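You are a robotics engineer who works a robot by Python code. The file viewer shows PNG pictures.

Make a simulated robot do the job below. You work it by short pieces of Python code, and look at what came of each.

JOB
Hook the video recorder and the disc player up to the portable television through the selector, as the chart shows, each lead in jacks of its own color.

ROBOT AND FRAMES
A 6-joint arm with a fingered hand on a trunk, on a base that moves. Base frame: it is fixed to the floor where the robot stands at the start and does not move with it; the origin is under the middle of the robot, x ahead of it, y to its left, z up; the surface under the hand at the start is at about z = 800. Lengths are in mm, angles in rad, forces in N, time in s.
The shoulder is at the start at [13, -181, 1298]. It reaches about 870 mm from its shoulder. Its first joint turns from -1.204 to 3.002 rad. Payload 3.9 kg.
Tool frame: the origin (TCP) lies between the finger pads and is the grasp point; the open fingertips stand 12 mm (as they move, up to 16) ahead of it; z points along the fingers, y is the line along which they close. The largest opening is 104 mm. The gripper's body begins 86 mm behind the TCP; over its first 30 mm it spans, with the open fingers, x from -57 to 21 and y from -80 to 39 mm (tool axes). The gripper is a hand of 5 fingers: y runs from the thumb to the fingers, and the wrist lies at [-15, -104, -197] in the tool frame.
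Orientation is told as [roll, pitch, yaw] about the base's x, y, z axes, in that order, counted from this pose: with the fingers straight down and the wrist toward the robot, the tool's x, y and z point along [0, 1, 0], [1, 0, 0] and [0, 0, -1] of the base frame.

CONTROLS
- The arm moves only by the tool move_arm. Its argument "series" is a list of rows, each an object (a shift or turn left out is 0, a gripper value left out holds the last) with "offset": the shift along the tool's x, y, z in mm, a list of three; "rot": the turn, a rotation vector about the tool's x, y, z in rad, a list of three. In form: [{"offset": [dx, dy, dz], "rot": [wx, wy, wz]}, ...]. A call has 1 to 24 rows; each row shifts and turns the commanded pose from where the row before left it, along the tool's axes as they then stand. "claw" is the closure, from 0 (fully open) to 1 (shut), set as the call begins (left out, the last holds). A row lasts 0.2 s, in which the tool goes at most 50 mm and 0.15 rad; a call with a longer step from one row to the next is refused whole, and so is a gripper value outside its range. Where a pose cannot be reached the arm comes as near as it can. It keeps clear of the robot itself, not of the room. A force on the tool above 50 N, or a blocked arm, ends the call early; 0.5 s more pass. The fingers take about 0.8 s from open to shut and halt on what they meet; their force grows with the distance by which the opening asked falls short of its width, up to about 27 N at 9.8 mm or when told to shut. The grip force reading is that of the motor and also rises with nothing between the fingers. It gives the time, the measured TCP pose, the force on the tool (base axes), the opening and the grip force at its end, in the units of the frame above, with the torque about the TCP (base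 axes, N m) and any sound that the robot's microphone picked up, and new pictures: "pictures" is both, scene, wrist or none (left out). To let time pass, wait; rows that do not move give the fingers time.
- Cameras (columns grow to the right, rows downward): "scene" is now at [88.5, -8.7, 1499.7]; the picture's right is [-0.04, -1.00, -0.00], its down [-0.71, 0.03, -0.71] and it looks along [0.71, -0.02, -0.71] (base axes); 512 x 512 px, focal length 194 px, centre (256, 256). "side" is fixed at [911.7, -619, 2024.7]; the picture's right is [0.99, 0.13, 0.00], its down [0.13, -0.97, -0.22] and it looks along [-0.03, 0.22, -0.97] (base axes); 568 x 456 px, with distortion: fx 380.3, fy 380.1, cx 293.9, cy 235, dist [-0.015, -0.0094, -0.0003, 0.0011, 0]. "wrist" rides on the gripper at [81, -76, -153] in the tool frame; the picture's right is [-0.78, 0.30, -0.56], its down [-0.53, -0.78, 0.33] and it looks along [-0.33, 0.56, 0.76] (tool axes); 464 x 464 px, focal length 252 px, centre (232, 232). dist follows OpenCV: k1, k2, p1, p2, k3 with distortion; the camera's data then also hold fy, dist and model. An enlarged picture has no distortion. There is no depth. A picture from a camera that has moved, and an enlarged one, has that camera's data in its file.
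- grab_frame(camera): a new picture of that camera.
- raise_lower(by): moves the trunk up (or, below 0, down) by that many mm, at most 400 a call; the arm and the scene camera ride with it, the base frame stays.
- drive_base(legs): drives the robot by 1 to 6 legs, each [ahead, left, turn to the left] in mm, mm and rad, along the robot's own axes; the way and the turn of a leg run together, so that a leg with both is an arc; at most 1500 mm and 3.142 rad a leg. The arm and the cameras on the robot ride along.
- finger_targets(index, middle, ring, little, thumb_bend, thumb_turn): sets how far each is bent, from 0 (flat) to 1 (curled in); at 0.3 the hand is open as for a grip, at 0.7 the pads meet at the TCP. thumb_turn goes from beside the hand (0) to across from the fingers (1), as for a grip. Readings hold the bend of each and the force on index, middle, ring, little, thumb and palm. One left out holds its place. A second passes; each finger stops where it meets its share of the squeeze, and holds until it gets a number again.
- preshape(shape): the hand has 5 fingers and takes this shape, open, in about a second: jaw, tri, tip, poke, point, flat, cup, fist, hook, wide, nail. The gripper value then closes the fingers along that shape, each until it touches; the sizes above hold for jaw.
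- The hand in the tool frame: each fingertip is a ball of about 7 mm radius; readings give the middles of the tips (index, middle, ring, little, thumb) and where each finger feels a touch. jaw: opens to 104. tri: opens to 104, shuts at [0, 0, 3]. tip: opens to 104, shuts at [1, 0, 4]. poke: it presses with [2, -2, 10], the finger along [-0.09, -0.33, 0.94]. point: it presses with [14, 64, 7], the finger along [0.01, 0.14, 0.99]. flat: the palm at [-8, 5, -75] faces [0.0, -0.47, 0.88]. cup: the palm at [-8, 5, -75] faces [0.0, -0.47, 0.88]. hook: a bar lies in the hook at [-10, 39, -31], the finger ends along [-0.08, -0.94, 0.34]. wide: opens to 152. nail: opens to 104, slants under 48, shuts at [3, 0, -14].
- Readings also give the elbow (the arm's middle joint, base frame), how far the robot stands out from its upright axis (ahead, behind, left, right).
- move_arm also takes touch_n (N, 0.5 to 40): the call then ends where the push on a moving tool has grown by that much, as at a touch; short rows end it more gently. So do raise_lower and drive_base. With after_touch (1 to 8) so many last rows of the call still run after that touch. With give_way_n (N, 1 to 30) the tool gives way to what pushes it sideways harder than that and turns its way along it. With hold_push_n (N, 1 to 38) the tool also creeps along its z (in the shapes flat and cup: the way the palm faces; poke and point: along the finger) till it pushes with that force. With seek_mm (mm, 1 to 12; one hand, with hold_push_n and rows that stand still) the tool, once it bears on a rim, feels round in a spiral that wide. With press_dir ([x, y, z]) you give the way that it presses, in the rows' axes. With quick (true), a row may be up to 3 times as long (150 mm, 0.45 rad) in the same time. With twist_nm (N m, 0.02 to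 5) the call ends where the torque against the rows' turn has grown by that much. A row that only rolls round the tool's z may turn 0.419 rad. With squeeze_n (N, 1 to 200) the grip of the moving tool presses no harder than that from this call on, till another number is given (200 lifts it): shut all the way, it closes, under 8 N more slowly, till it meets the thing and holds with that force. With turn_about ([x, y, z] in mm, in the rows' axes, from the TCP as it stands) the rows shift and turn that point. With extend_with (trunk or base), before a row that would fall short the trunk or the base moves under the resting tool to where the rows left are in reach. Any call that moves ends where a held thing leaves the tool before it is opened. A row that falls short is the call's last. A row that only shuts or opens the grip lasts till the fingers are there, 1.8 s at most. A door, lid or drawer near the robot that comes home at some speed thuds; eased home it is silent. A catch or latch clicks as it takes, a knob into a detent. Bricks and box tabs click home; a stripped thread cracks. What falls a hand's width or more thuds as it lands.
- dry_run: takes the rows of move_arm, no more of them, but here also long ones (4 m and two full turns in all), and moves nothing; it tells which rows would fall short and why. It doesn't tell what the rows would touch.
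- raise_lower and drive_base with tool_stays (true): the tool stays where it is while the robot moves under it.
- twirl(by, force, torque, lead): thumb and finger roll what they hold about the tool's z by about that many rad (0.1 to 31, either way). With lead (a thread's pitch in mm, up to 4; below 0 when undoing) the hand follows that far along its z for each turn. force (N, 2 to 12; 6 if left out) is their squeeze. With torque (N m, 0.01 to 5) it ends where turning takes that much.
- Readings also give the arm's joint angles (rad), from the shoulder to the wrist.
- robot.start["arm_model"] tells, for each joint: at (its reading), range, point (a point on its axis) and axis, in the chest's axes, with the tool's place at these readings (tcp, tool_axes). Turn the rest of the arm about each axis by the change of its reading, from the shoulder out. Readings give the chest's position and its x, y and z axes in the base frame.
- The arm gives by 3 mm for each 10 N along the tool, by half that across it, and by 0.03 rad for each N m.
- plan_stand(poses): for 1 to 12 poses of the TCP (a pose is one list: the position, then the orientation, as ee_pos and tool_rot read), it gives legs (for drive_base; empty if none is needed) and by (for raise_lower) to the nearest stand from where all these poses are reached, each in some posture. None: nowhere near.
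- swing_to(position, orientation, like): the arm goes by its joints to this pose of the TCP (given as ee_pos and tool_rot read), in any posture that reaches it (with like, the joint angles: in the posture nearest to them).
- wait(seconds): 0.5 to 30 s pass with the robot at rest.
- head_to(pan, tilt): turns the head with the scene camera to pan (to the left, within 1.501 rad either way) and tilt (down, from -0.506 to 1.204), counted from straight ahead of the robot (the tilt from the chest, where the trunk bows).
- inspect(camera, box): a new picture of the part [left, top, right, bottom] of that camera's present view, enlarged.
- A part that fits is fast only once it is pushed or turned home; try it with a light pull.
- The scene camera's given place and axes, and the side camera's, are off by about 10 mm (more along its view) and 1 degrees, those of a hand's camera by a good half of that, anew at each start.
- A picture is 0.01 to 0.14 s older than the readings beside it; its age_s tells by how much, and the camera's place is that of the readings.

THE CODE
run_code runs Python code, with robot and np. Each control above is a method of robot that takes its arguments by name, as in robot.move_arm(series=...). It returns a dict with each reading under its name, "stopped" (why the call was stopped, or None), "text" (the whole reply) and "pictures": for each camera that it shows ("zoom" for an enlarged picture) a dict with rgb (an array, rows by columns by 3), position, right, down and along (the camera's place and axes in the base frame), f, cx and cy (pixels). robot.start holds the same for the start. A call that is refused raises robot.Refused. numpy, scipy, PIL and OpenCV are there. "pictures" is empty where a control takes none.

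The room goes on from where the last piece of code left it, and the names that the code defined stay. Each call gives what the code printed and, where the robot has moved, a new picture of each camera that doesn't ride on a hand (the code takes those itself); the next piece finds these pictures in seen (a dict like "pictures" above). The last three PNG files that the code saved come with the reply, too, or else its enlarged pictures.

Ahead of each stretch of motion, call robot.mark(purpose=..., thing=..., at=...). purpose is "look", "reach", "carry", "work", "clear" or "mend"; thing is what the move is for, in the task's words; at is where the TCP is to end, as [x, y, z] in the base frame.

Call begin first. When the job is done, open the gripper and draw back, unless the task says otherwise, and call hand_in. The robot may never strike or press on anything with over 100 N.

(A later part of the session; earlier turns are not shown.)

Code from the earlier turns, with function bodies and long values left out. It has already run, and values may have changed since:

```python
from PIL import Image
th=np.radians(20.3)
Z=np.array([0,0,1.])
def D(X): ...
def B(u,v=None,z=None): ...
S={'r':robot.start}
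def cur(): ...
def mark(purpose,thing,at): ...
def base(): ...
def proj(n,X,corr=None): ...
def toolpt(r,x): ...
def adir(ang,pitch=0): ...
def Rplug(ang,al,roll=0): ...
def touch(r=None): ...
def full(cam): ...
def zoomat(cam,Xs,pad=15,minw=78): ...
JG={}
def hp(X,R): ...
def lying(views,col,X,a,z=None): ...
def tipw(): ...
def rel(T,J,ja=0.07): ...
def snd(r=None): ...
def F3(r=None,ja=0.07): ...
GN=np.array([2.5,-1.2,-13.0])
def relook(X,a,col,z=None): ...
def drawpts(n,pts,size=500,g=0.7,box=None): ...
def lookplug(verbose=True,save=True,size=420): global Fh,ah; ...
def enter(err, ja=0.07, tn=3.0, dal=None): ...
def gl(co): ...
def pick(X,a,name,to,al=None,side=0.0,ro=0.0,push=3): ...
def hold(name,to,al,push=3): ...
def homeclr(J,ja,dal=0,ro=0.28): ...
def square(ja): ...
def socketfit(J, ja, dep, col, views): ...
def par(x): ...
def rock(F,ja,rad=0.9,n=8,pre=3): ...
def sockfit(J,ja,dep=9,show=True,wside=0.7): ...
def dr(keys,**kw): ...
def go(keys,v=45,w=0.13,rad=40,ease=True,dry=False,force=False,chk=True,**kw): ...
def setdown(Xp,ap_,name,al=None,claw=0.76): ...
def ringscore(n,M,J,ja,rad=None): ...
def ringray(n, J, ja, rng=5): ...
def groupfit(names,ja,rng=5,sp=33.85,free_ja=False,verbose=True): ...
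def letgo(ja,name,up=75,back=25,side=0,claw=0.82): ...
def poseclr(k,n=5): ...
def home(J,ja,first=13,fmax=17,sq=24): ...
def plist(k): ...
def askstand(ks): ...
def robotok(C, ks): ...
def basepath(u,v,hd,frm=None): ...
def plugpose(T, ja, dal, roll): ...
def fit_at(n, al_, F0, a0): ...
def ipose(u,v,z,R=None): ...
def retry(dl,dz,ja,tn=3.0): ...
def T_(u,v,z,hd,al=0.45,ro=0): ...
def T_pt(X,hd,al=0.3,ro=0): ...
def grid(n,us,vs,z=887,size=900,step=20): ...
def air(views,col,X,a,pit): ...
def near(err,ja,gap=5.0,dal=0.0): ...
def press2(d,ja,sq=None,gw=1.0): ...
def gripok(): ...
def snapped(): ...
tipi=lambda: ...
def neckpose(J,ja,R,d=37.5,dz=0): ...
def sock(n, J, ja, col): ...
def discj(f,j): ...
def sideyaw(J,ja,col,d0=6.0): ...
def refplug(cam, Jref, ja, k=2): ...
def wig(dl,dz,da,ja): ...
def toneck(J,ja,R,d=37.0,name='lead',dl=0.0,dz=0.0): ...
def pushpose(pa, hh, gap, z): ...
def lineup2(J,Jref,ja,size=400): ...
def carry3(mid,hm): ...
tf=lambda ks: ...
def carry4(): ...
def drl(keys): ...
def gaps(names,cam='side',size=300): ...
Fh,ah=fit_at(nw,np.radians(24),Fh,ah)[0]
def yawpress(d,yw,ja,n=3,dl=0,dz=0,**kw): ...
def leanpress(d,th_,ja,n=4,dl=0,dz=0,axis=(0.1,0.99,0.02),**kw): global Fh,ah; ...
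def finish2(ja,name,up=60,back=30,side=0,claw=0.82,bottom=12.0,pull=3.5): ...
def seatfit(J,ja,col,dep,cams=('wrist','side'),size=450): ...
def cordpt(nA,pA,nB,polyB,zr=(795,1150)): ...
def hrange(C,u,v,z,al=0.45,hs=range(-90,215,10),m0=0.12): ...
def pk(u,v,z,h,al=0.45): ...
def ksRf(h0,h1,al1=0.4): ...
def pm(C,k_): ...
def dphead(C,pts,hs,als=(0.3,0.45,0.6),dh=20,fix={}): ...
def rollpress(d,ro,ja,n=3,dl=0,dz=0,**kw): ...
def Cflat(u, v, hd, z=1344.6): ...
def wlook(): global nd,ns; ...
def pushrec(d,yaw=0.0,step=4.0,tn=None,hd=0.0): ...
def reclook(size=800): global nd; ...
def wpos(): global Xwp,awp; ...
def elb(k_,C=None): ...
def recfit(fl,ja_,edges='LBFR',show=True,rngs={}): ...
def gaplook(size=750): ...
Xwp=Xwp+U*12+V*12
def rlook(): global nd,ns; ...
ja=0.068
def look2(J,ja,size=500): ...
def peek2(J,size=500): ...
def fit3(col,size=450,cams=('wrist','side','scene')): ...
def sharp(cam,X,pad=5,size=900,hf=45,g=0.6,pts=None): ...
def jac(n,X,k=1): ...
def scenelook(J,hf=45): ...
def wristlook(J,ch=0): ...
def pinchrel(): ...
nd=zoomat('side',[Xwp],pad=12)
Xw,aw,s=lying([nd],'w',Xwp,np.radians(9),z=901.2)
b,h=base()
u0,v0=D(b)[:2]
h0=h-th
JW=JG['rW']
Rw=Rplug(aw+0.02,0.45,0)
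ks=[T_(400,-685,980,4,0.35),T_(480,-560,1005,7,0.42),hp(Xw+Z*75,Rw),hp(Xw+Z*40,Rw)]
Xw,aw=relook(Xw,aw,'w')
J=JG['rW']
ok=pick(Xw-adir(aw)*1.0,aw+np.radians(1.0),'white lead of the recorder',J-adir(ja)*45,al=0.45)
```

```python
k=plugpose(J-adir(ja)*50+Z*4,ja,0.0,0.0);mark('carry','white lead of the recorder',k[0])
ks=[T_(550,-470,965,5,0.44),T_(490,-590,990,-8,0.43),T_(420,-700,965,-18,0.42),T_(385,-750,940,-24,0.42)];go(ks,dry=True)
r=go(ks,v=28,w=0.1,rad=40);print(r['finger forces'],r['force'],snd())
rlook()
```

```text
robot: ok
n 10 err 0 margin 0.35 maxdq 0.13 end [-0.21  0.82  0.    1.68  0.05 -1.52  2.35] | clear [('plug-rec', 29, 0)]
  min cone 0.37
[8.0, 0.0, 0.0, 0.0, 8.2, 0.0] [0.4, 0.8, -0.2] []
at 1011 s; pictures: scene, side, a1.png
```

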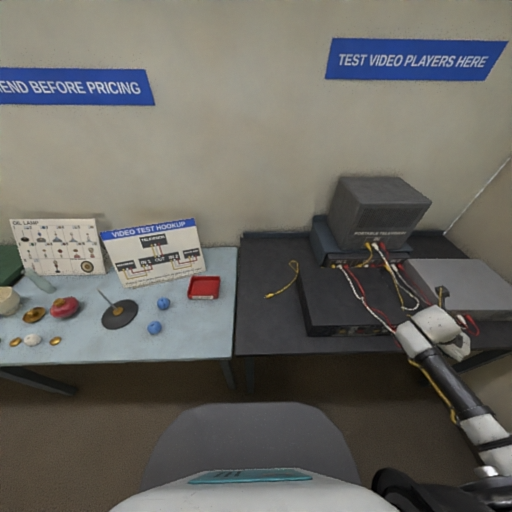

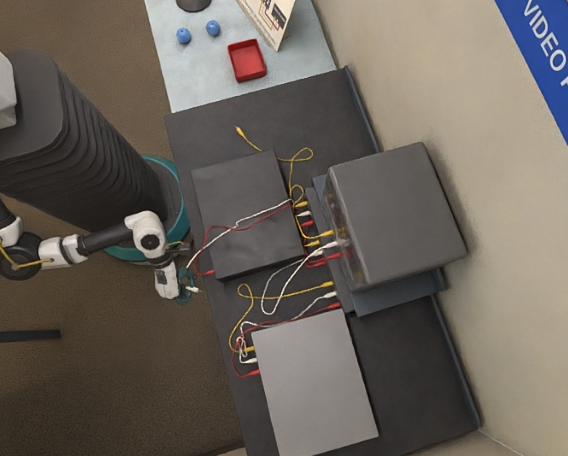

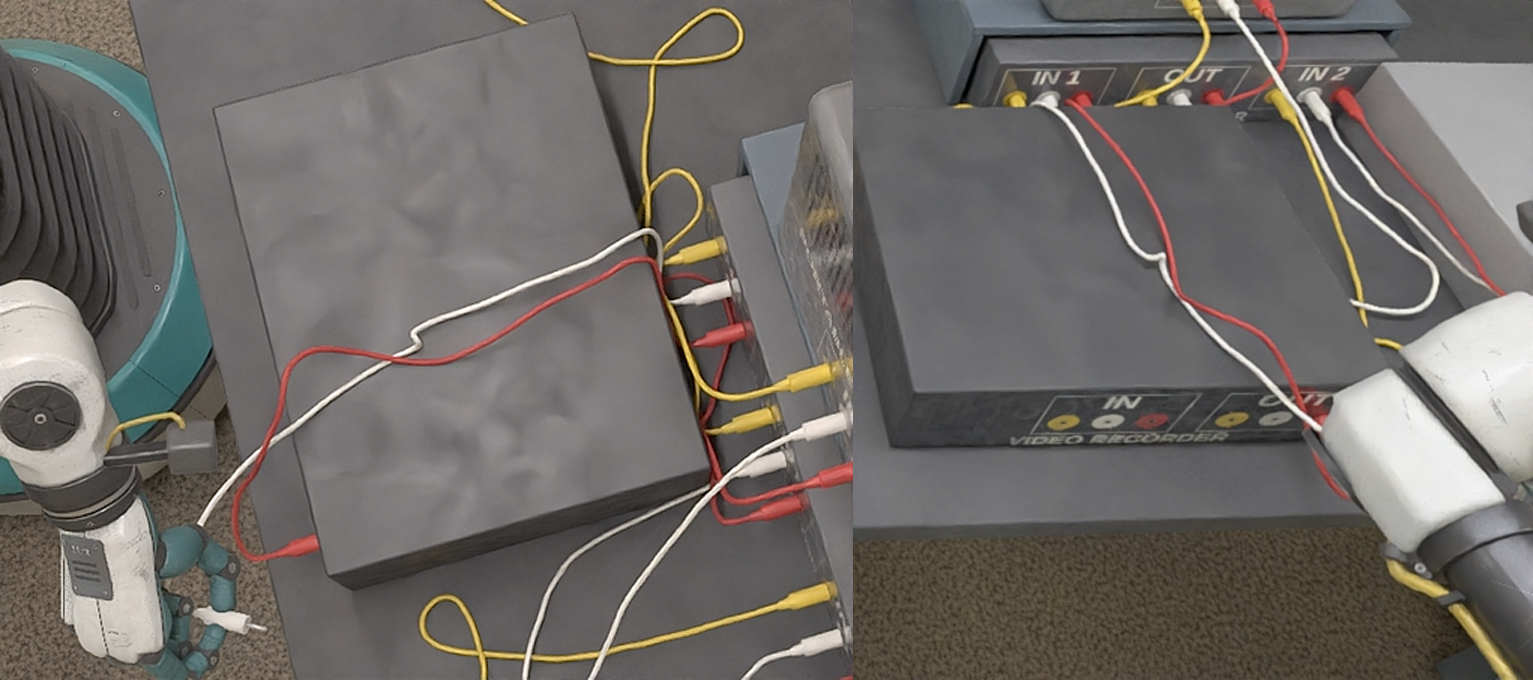

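```python
lookplug(save=False);print(rel(tipw(),J,ja).round(1),rel(cur()[1]@ah,0,ja).round(2))
nw=full('wrist');nd2=zoomat('side',[B(400,-680,900)],pad=30)
Image.fromarray(np.hstack([drawpts(nw,proj(nw,np.array([JG['rY'],JG['rW'],JG['rR']])),850),drawpts(nd2,[],850)])).save('a1.png')
```

```text
held [24.3]: ahead 18.3 off [-1.1 -0.4  3.3] al 18.5 yaw 3.7
[-37.4 -97.7 101. ] [ 0.85 -0.52  0.1 ]
at 1011 s; pictures: a1.png
```

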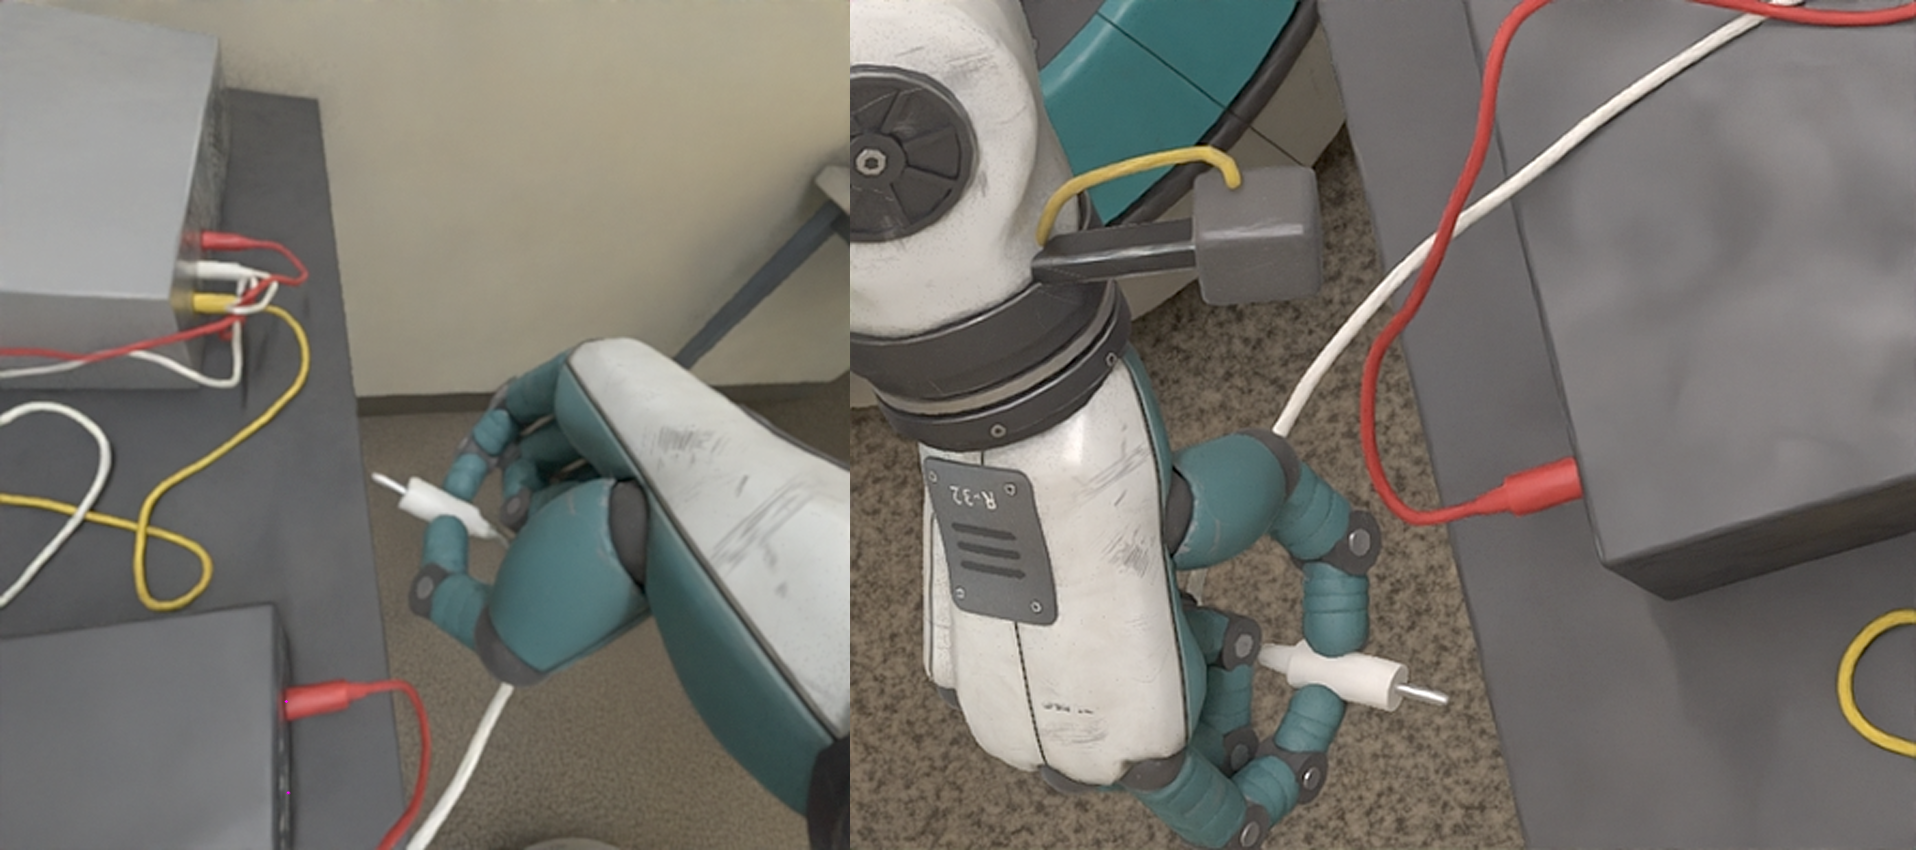

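```python
k=plugpose(J-adir(ja)*10,ja,0.10,-0.35);k1=plugpose(J-adir(ja)*12+Z*65+adir(ja+np.pi/2)*(-3),ja,0.10,-0.3)
cp=lambda k:rel(k[0]+k[1]@np.array([81,-76,-153.]),J,ja).round(0)
print(cp(k),poseclr(k),poseclr(k1))
ks=[T_(390,-705,935,-10,0.42,-0.15),k1,(k[0]+Z*25,k[1])];go(ks+[k],dry=True)
mark('carry','white lead of the recorder',k[0])
r=go(ks,v=22,w=0.1,rad=20);print(r['finger forces'],r['force'],snd())
lookplug(save=False);print(rel(tipw(),J,ja).round(1),rel(cur()[1]@ah,0,ja).round(2))
def look3(size=620):
    nw=zoomat('wrist',[J,tipw(),JG['rR']-adir(ja)*60,J+adir(ja+np.pi/2)*50-adir(ja)*50],pad=20);nd2=zoomat('side',[J-adir(ja)*40],pad=12);ns=zoomat('scene',[J-adir(ja)*30],pad=8)
    Image.fromarray(np.hstack([drawpts(nw,proj(nw,np.array([JG['rY'],JG['rW'],JG['rR']])),size),drawpts(nd2,[],size),drawpts(ns,[],size)])).save('a1.png')
look3()
```

```text
[-32. 126. 124.] (np.float64(0.79), [('plug-rec', 11), ('thumb-desk', 24), ('plug-desk', 30), ('index-rec', 38), ('thumb-rec', 39)]) (np.float64(0.83), [('plug-rec', 16), ('thumb-rec', 42), ('index-rec', 47), ('curl-rec', 59), ('palm-rec', 83)])
  robot: ok
n 7 err 0 margin 0.49 maxdq 0.19 end [-0.23  0.39  0.    1.39 -0.8  -0.97  2.18] | clear [('plug-rec', 11, 6), ('thumb-desk', 24, 6)]
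  min cone 0.36
[9.3, 0.0, 0.0, 0.0, 9.5, 0.0] [-0.1, -0.4, -0.2] []
held [22.1]: ahead 16.9 off [-1.1 -0.8  3.1] al 18.6 yaw -1.6
[-12.4   2.2  24.9] [0.99 0.08 0.08]
at 1013 s; pictures: scene, side
```

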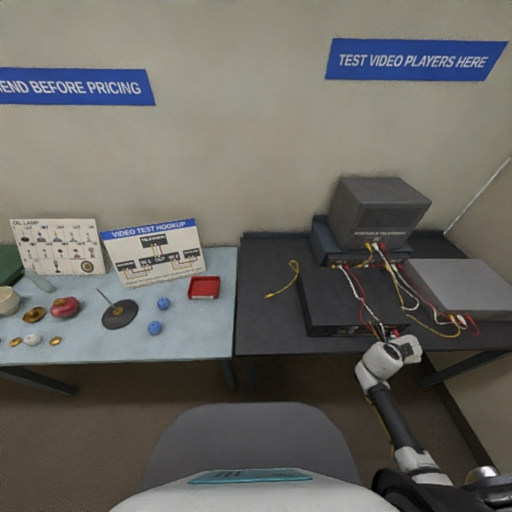

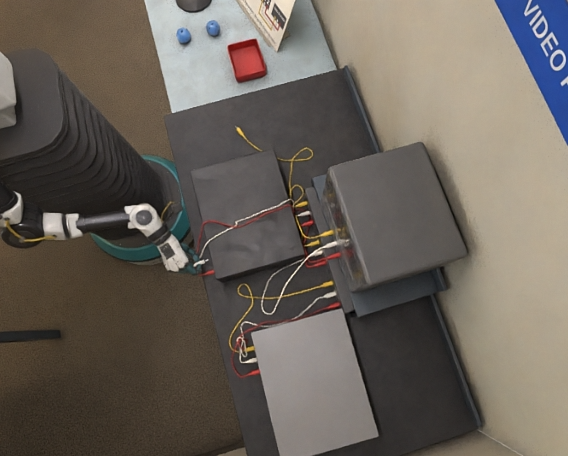

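```python
def look3(size=600,fn='a2.png'):
    nw=zoomat('wrist',[J,tipw(),JG['rR']-adir(ja)*60,J+adir(ja+np.pi/2)*50-adir(ja)*50],pad=20);nd2=zoomat('side',[J-adir(ja)*40],pad=12);ns=zoomat('scene',[J-adir(ja)*30],pad=8)
    im=np.hstack([drawpts(nw,proj(nw,np.array([JG['rY'],JG['rW'],JG['rR']])),size),drawpts(nd2,[],size),drawpts(ns,[],size)]);print(im.shape);Image.fromarray(im).save(fn)
look3()
```

```text
(600, 1952, 3)
at 1013 s; pictures: a2.png
```

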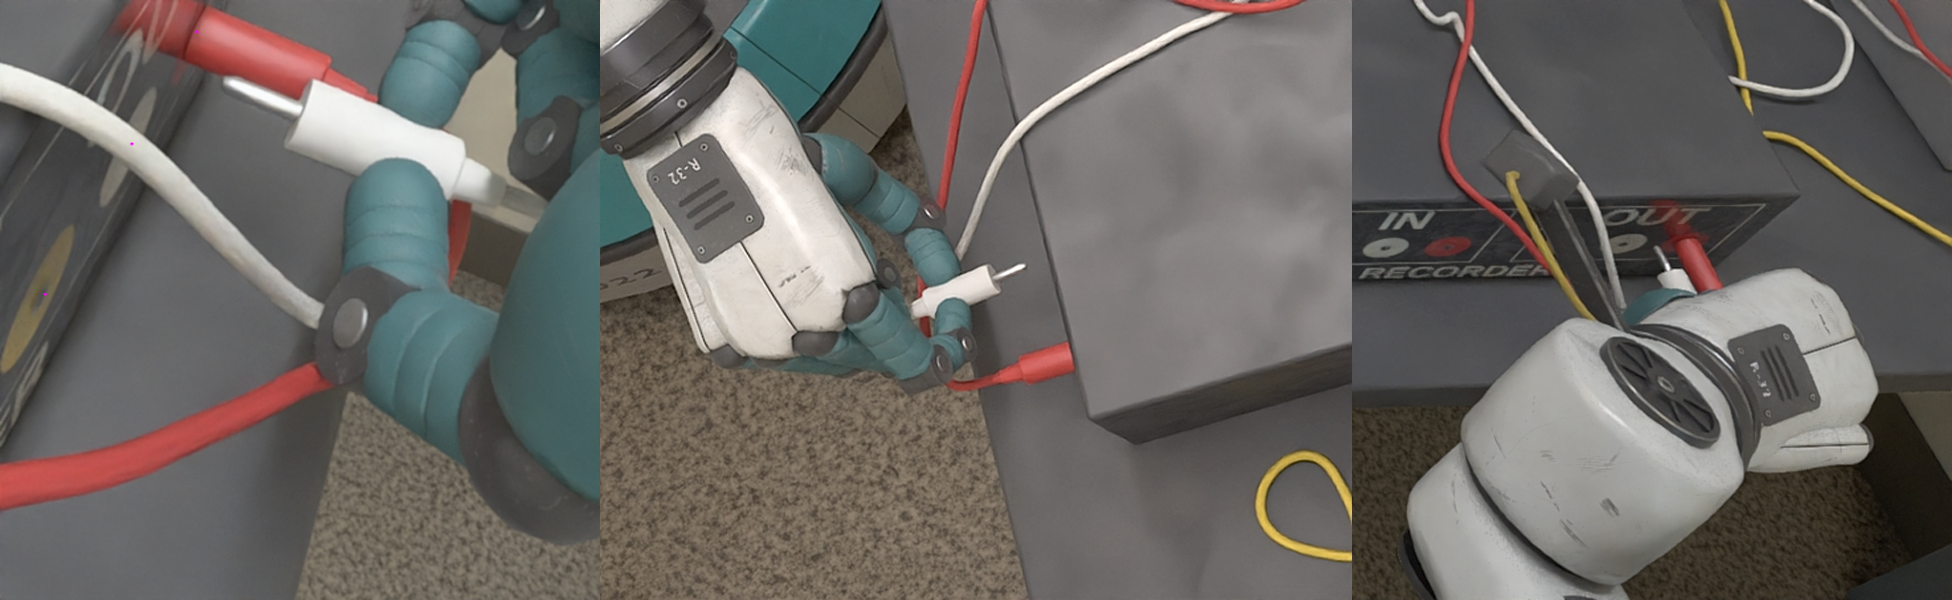

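```python
k=plugpose(J-adir(ja)*9,ja,0.06,-0.35);print(cp(k))
r=go([k],v=6,w=0.05,force=True,touch_n=3.0);print(r['finger forces'],F3(ja=ja),snd(),touch())
lookplug(save=False);print(rel(tipw(),J,ja).round(1),rel(cur()[1]@ah,0,ja).round(2))
look3()
Image.fromarray(np.hstack([scenelook(J),wristlook(J)])).save('a1.png')
```

```text
[-14. 124. 126.]
[9.5, 0.1, 0.0, 0.0, 9.6, 0.0] [ 0.1 -0.5 -0.3] [] ['touch: [[2.3, 5.4, -11.3], -, -, -, [2.7, -6.9, -12.1]]']
held [19.2]: ahead 17.9 off [-1.2 -1.4  3.1] al 21.4 yaw 0.5
[-8.1 -1.6 -2.3] [ 1.   -0.04  0.01]
(600, 1952, 3)
[406. 354.] [478. 495.] [581. 717.] [[-7.9, -15.4, 7.5], [-15.3, 0.4, -6.9]]
[[381.0, 426.0], [510.0, 482.0]] [[-16.3, -5.0, 3.8], [-5.9, 11.2, -11.9]]
at 1015 s; pictures: scene, side, a2.png, a1.png
```

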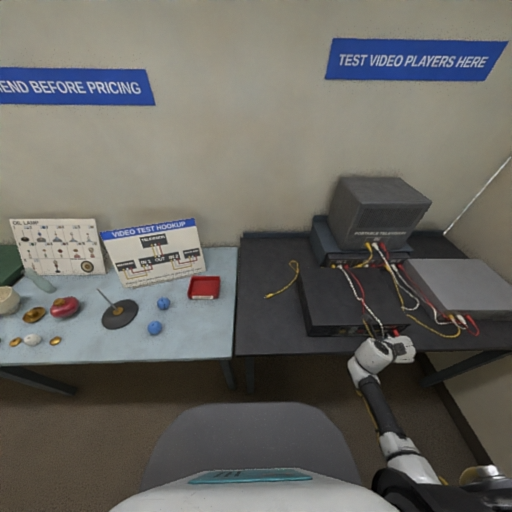

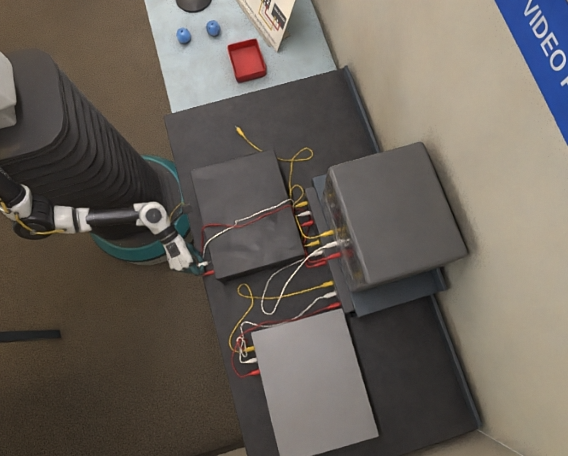

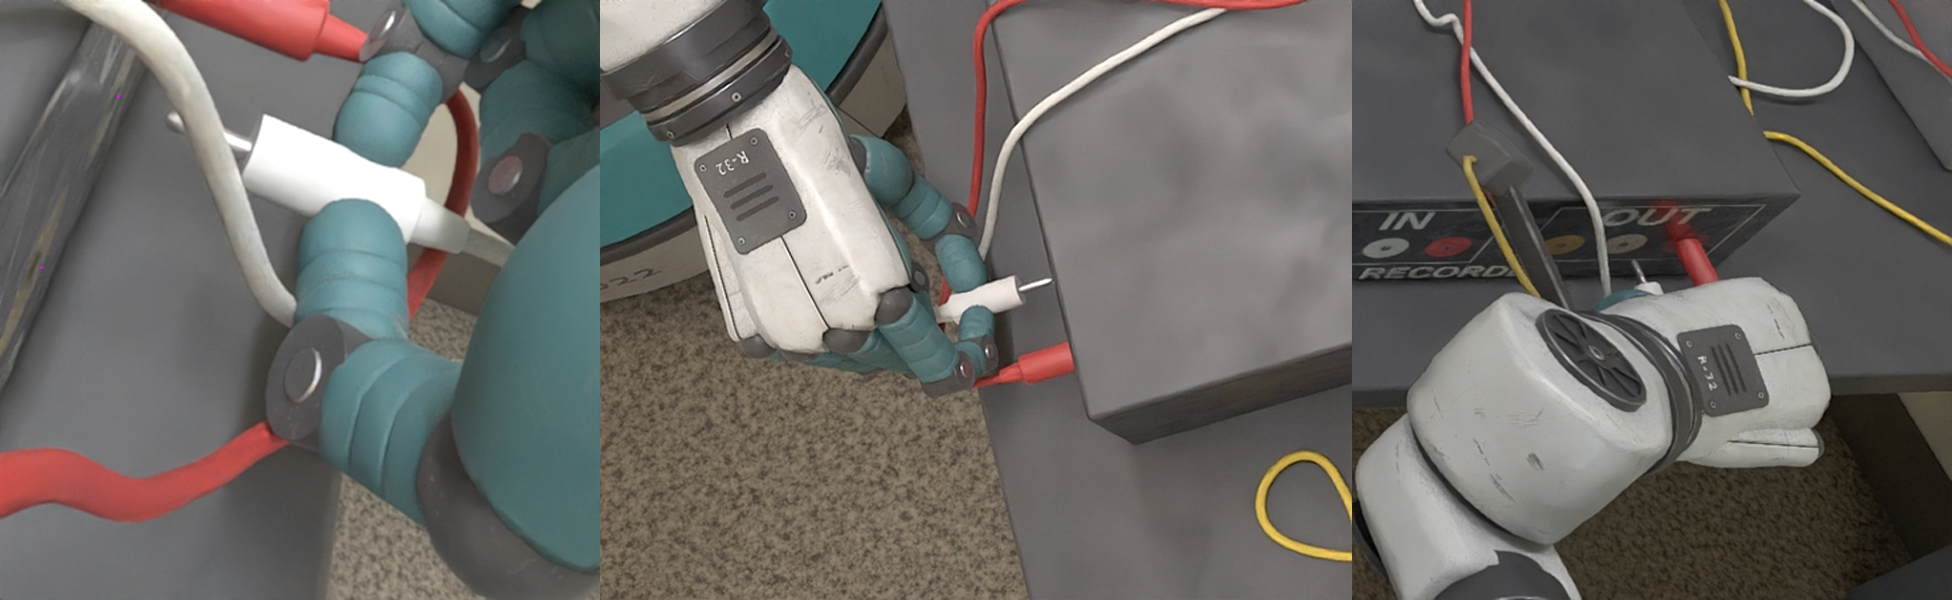

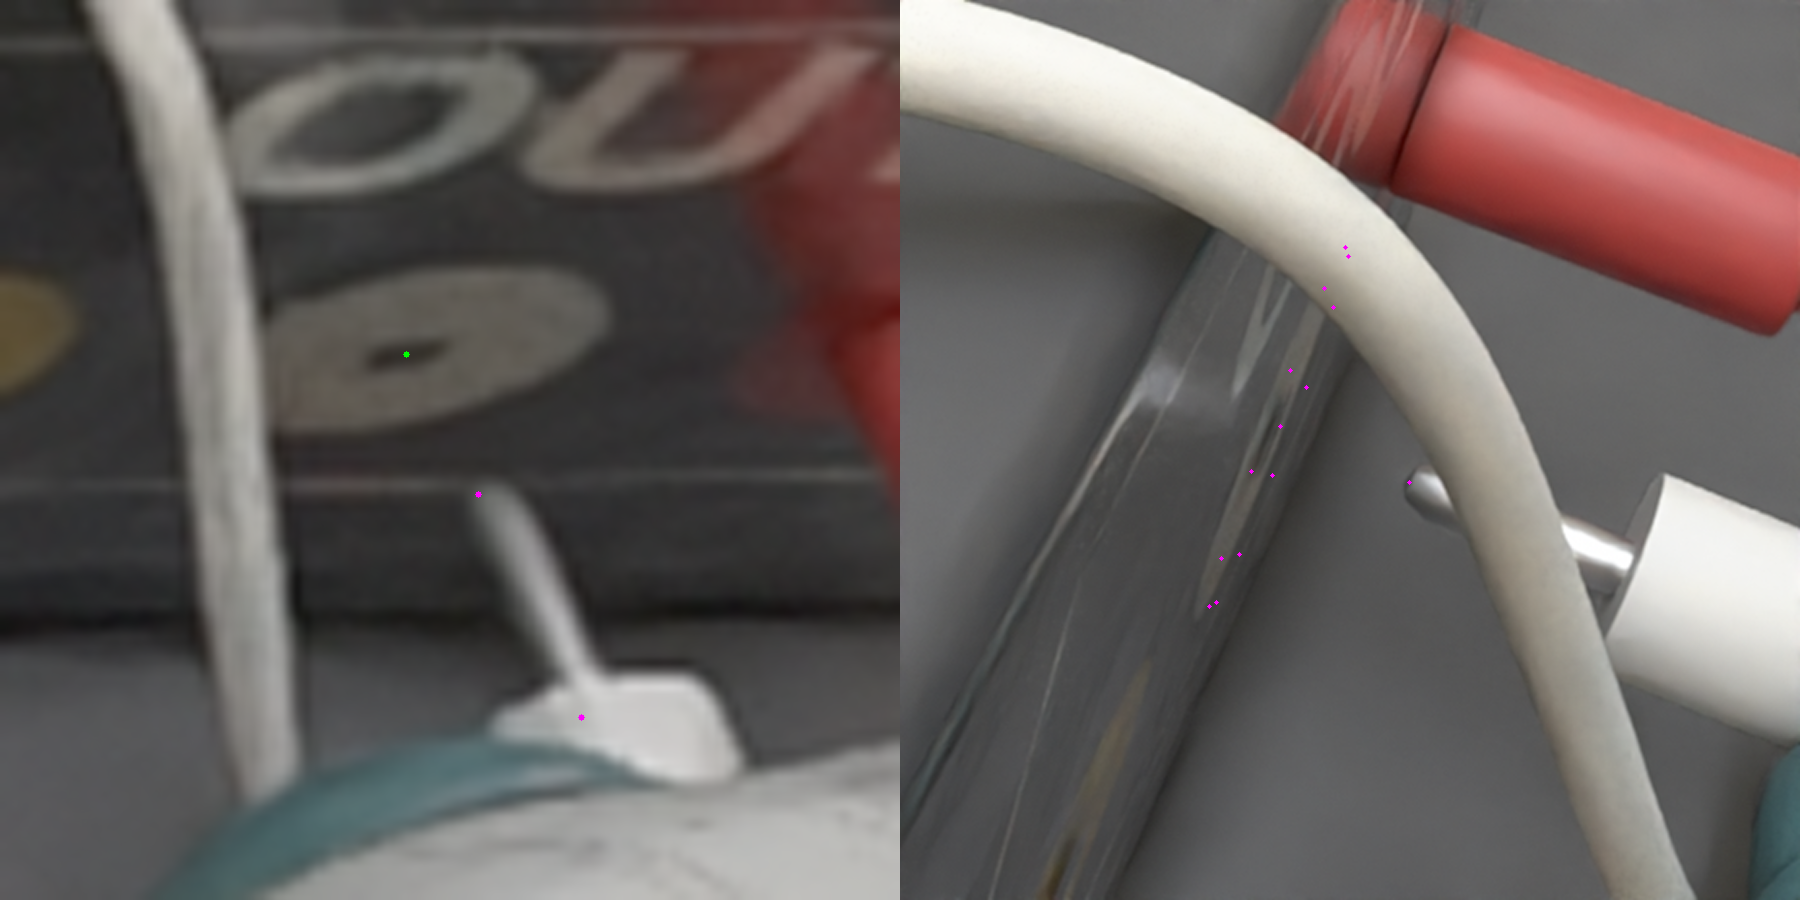

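```python
mark('work','white lead of the recorder',cur()[0]+adir(ja)*22)
d=enter(np.array([-8.0,-1.6,-1.2]),ja,2.5,0.0)
nw=lookplug(save=False);print('tip',rel(tipw(),J,ja).round(1),rel(cur()[1]@ah,0,ja).round(2),'pinch',pinchrel())
Image.fromarray(np.hstack([scenelook(J),wristlook(J)])).save('a1.png')
```

```text
enter: stopped True moved [11.8  3.2  1.4] depth 3.8 F [-0.2 -0.   1.7] [14.2, 0.0, 0.0, 0.0, 14.1, 0.0] []
held [15.4]: ahead 17.9 off [-1.1 -1.6  2.9] al 20.5 yaw 0.7
tip [ 3.9  1.9 -0.2] [ 1.   -0.    0.02] pinch [-28.1   2.   -0.9]
[397. 354.] [335. 297.] [444. 516.] [[-7.9, -15.4, 7.5], [-15.3, 0.4, -6.9]]
[[491.0, 455.0], [420.0, 455.0]] [[-15.7, -4.6, 4.6], [-6.3, 10.9, -11.5]]
at 1017 s; pictures: scene, side, a1.png
```

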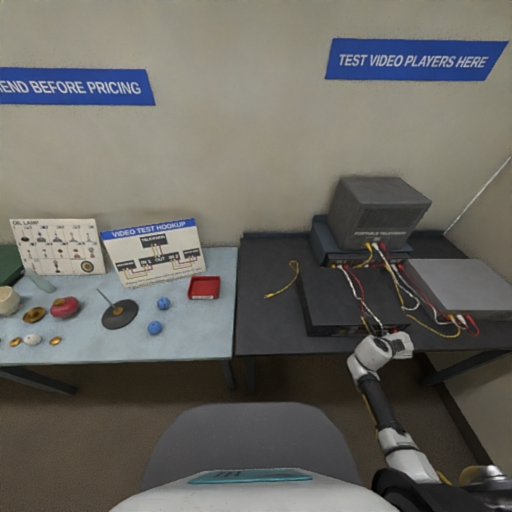

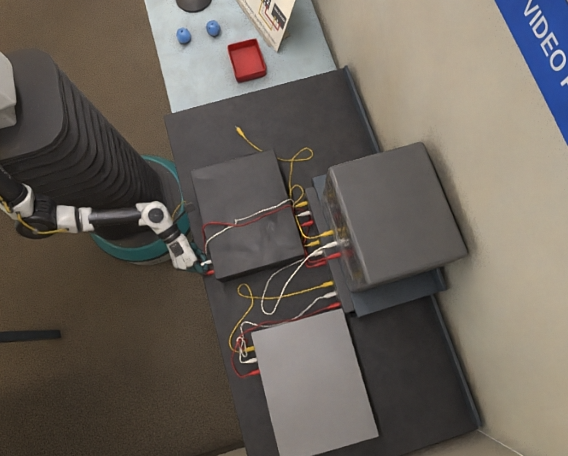

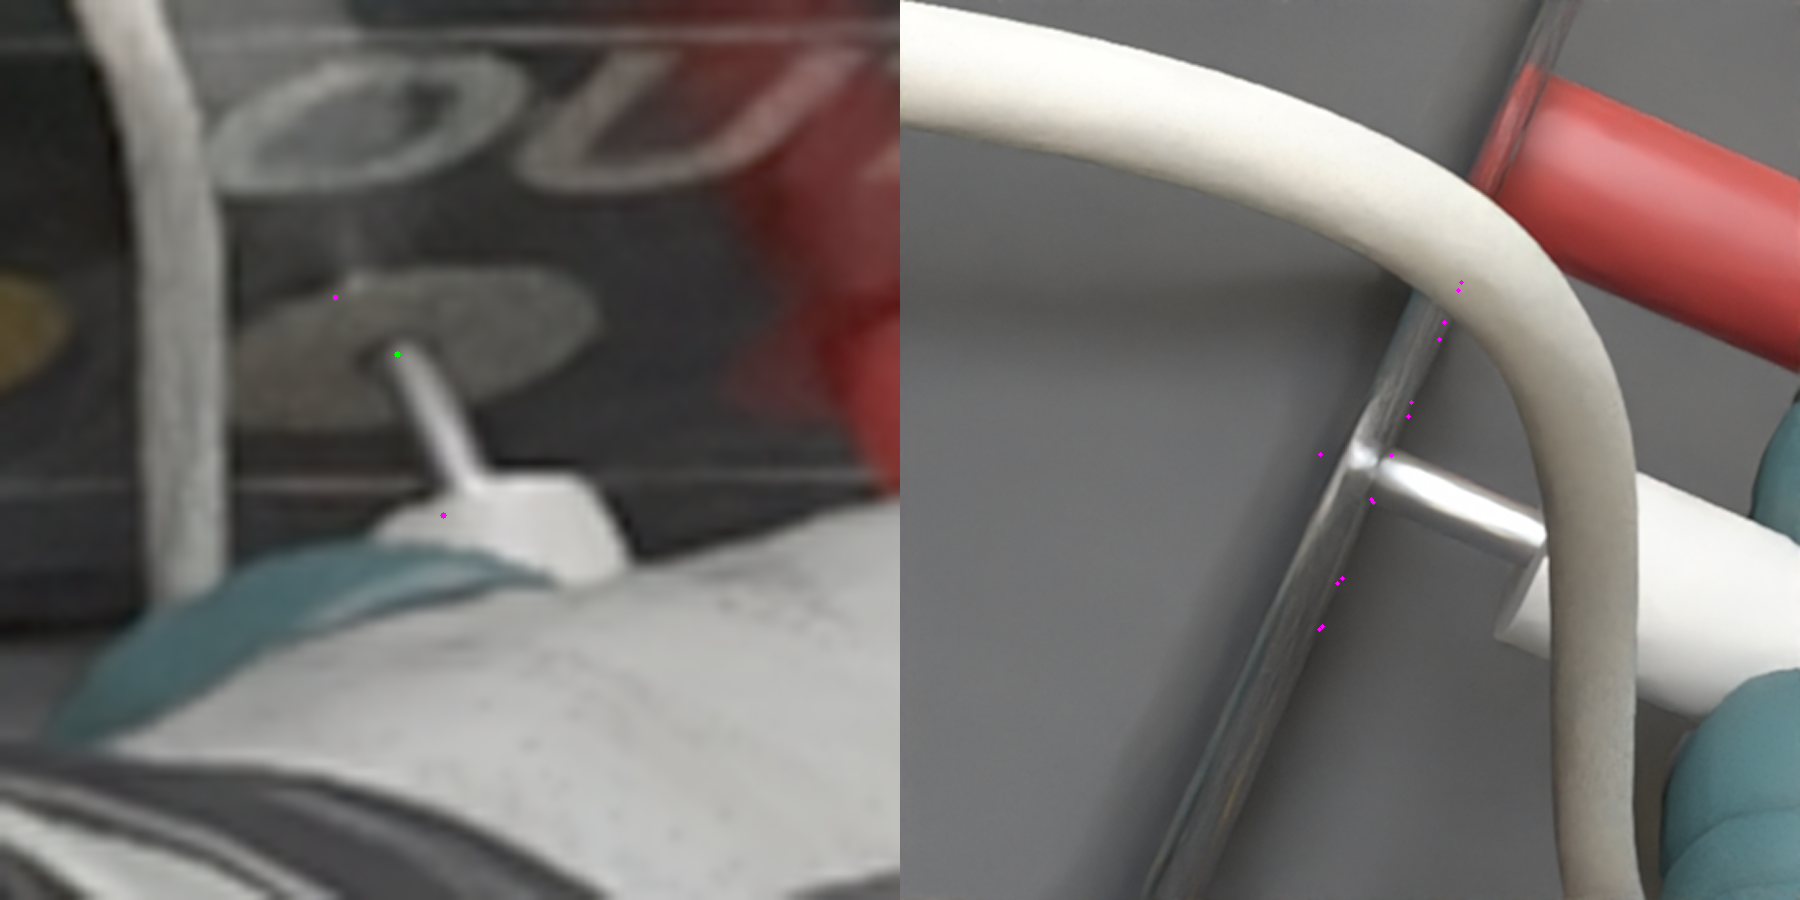

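```python
r=leanpress(8.0,0.0,ja,n=5,dl=0.3,dz=2.2)
print('pinch',pinchrel(),touch())
peek2(J)
```

```text
leanpress moved [ 6.2 -1.1  0.8] F [-5.  -0.9  0. ] [21.9, 0.1, 0.0, 0.1, 21.1, 0.0] [0.03, -0.02, 0.0] []
pinch [-21.8   0.9  -0.1] ['touch: [[3.4, 4.5, -9.0], -, -, -, [2.2, -7.3, -10.6]]']
at 1018 s; pictures: scene, side, a1.png
```

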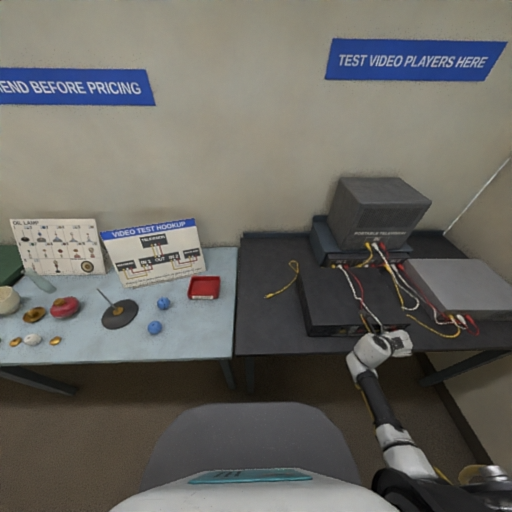

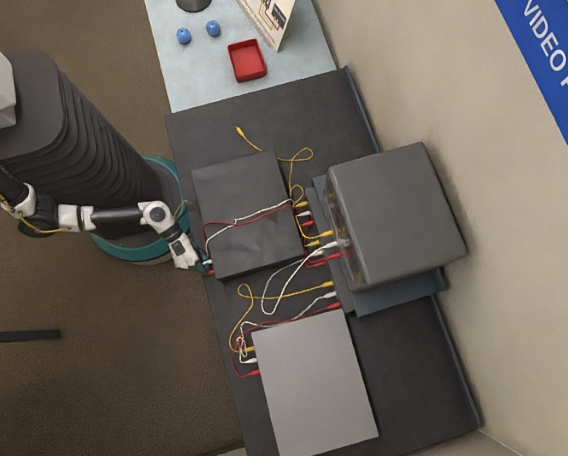

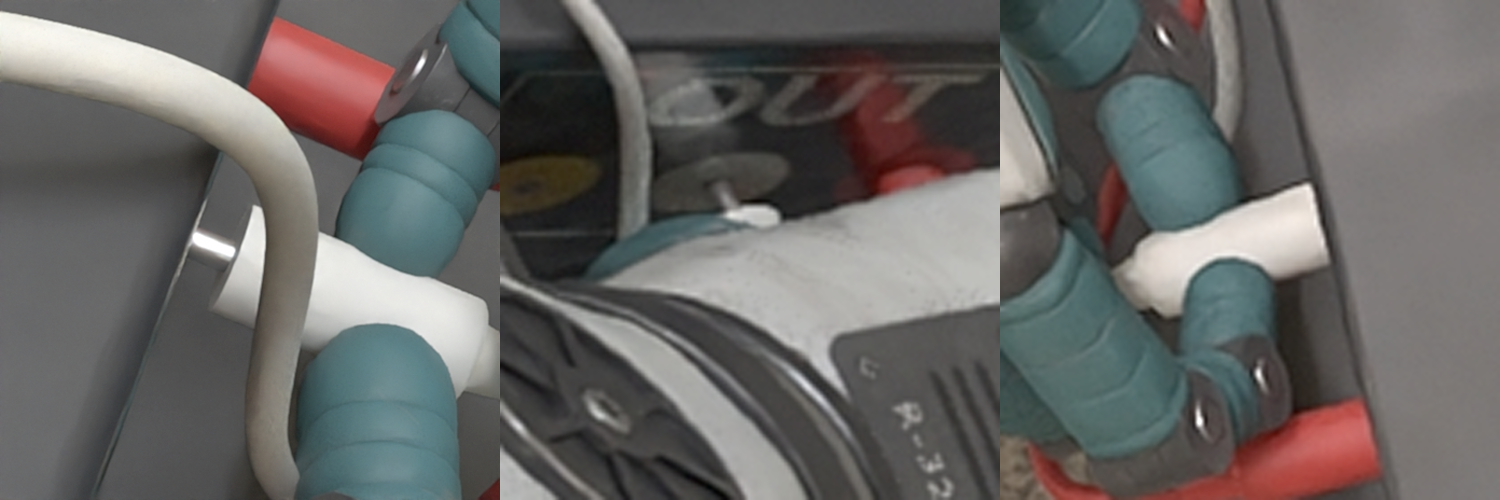

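```python
r=leanpress(6.0,0.0,ja,n=4,dl=0.6,dz=2.4)
print('pinch',pinchrel(),touch())
peek2(J)
```

```text
leanpress moved [2.  0.7 1.1] F [-10.8   0.   -1.5] [24.2, 0.0, 0.0, 0.0, 22.9, 0.0] [0.06, -0.08, 0.02] []
pinch [-19.9   1.6   1. ] ['touch: [[4.6, 5.0, -10.8], -, -, -, [1.6, -6.3, -11.4]]']
at 1019 s; pictures: scene, side, a1.png
```

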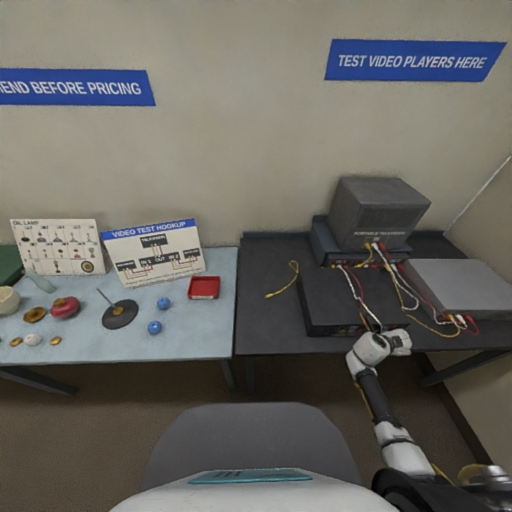

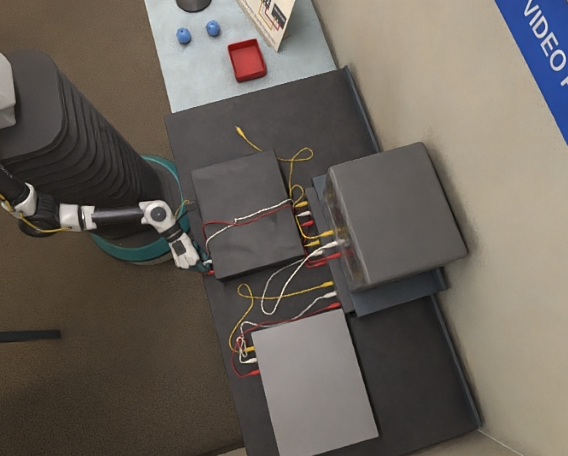

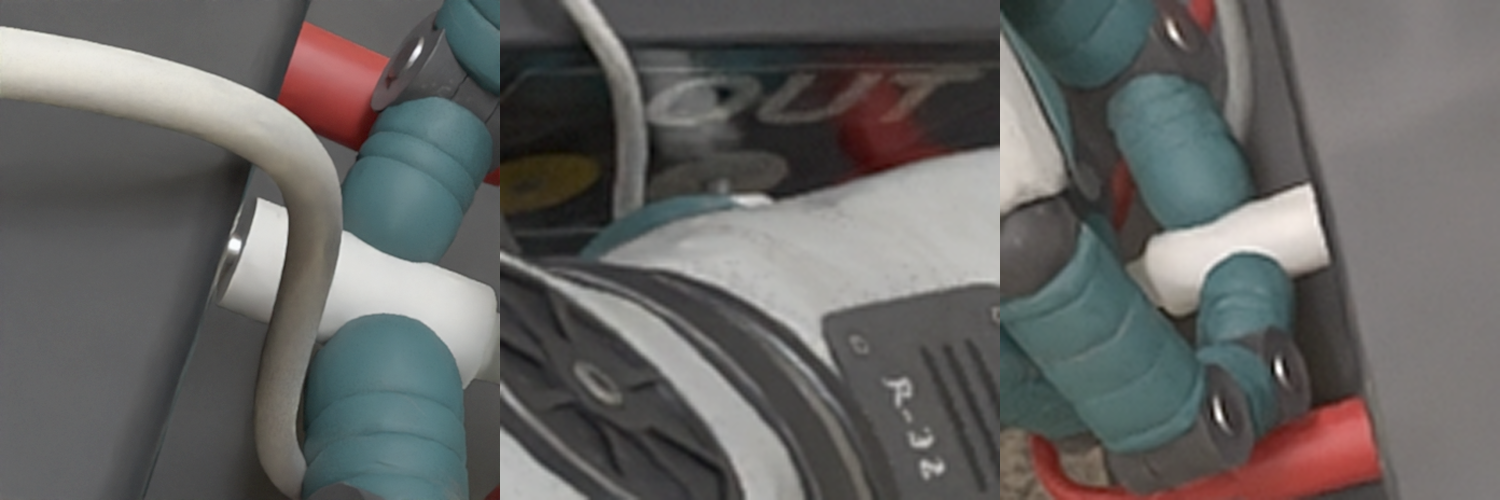

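```python
r=leanpress(3.2,0.0,ja,n=3,dl=0.3,dz=1.3)
print('pinch',pinchrel(),touch())
peek2(J)
```

```text
leanpress moved [ 3.2 -1.5 -0.2] F [-11.9   0.1  -3. ] [23.8, 0.1, 0.1, 0.1, 24.4, 0.1] [0.03, -0.08, 0.04] []
pinch [-16.7   0.    0.8] ['touch: [[3.4, 5.0, -9.4], -, -, -, [1.4, -6.5, -11.0]]']
at 1020 s; pictures: scene, side, a1.png
```

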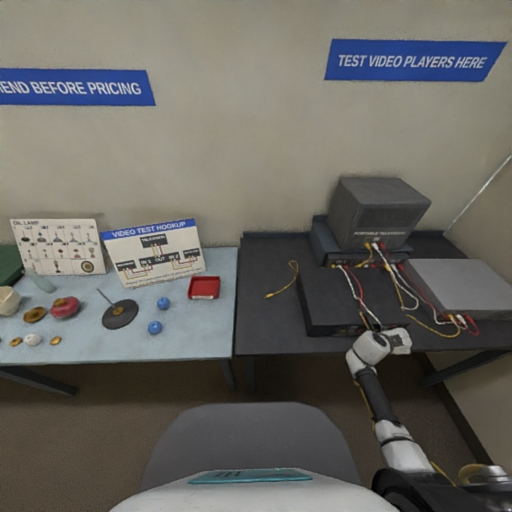

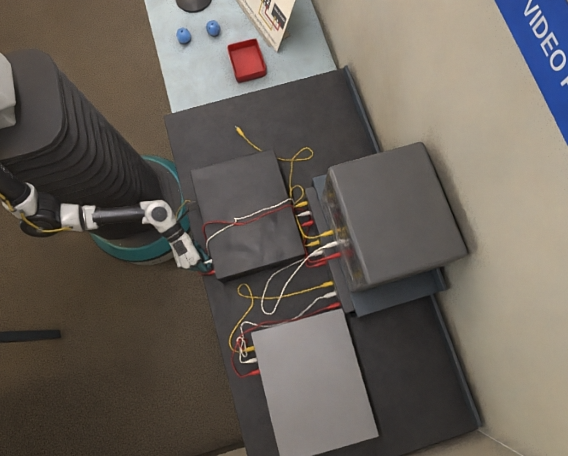

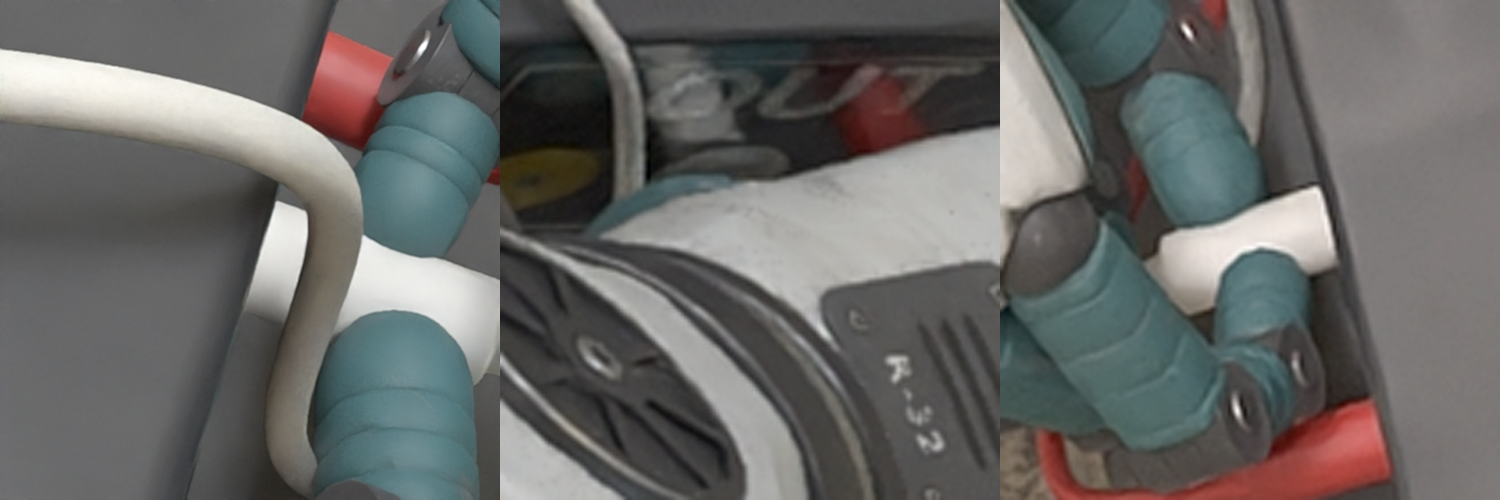

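```python
r=leanpress(2.8,0.0,ja,n=2,dl=0.3,dz=0.3)
print('pinch',pinchrel(),touch())
peek2(J)
```

```text
leanpress moved [2.5 0.9 1.7] F [-12.1  -0.4  -3.5] [23.6, 0.1, 0.0, 0.0, 23.9, 0.0] [0.06, -0.07, 0.01] []
pinch [-14.2   0.9   2.5] ['touch: [[3.4, 5.0, -8.9], -, -, -, [1.7, -6.9, -12.0]]']
at 1021 s; pictures: scene, side, a1.png
```

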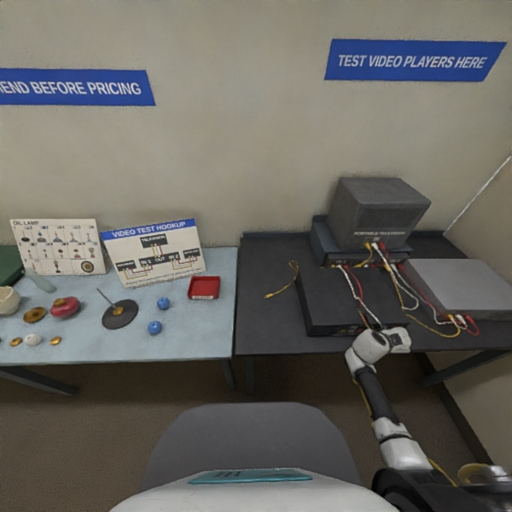

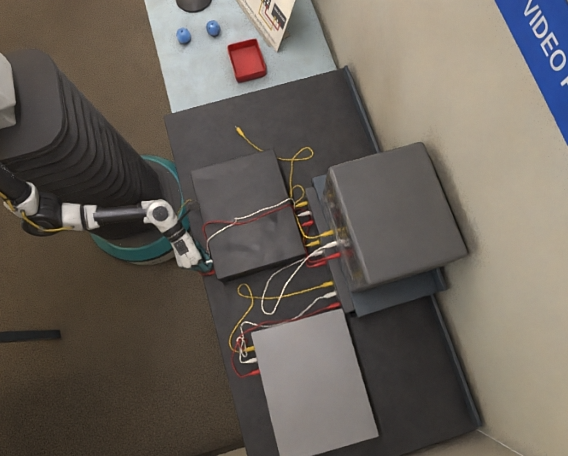

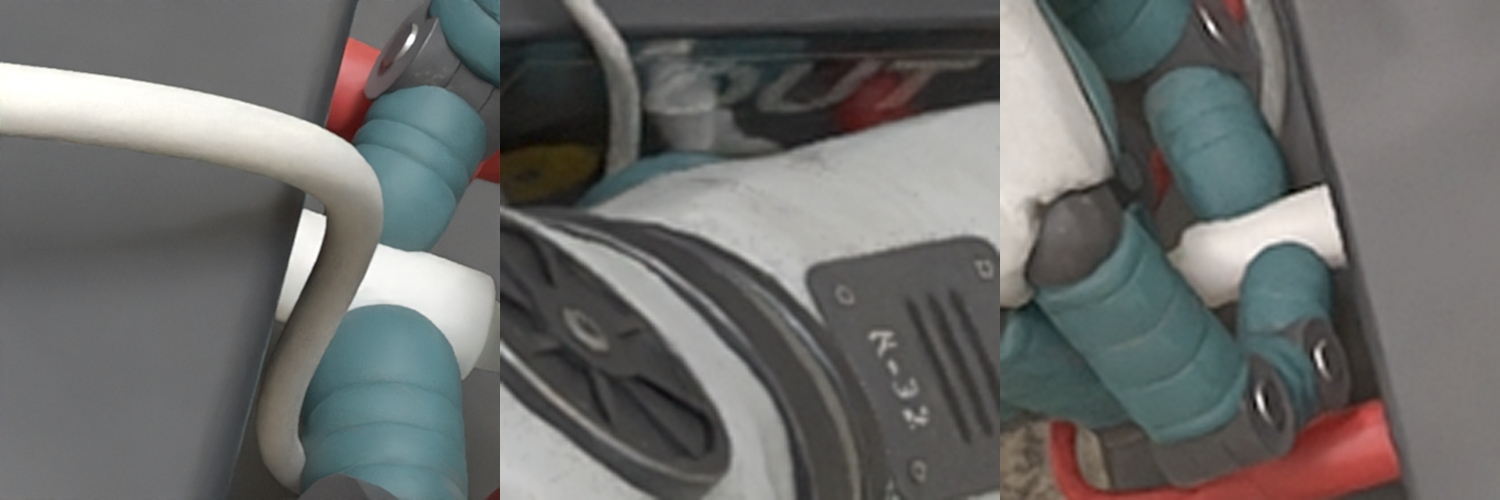

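```python
r=leanpress(2.2,0.0,ja,n=2,dl=0.0,dz=-1.3)
print('pinch',pinchrel(),touch())
peek2(J)
```

```text
leanpress moved [ 2.9 -0.9 -1.1] F [-11.9  -1.3  -1. ] [23.5, 0.0, 0.0, 0.0, 23.2, 0.0] [0.04, -0.1, -0.01] ['heard: snap']
pinch [-11.3   0.    1.4] ['touch: [[4.4, 5.2, -8.8], -, -, -, [0.5, -6.4, -10.9]]']
at 1021 s; pictures: scene, side, a1.png
```

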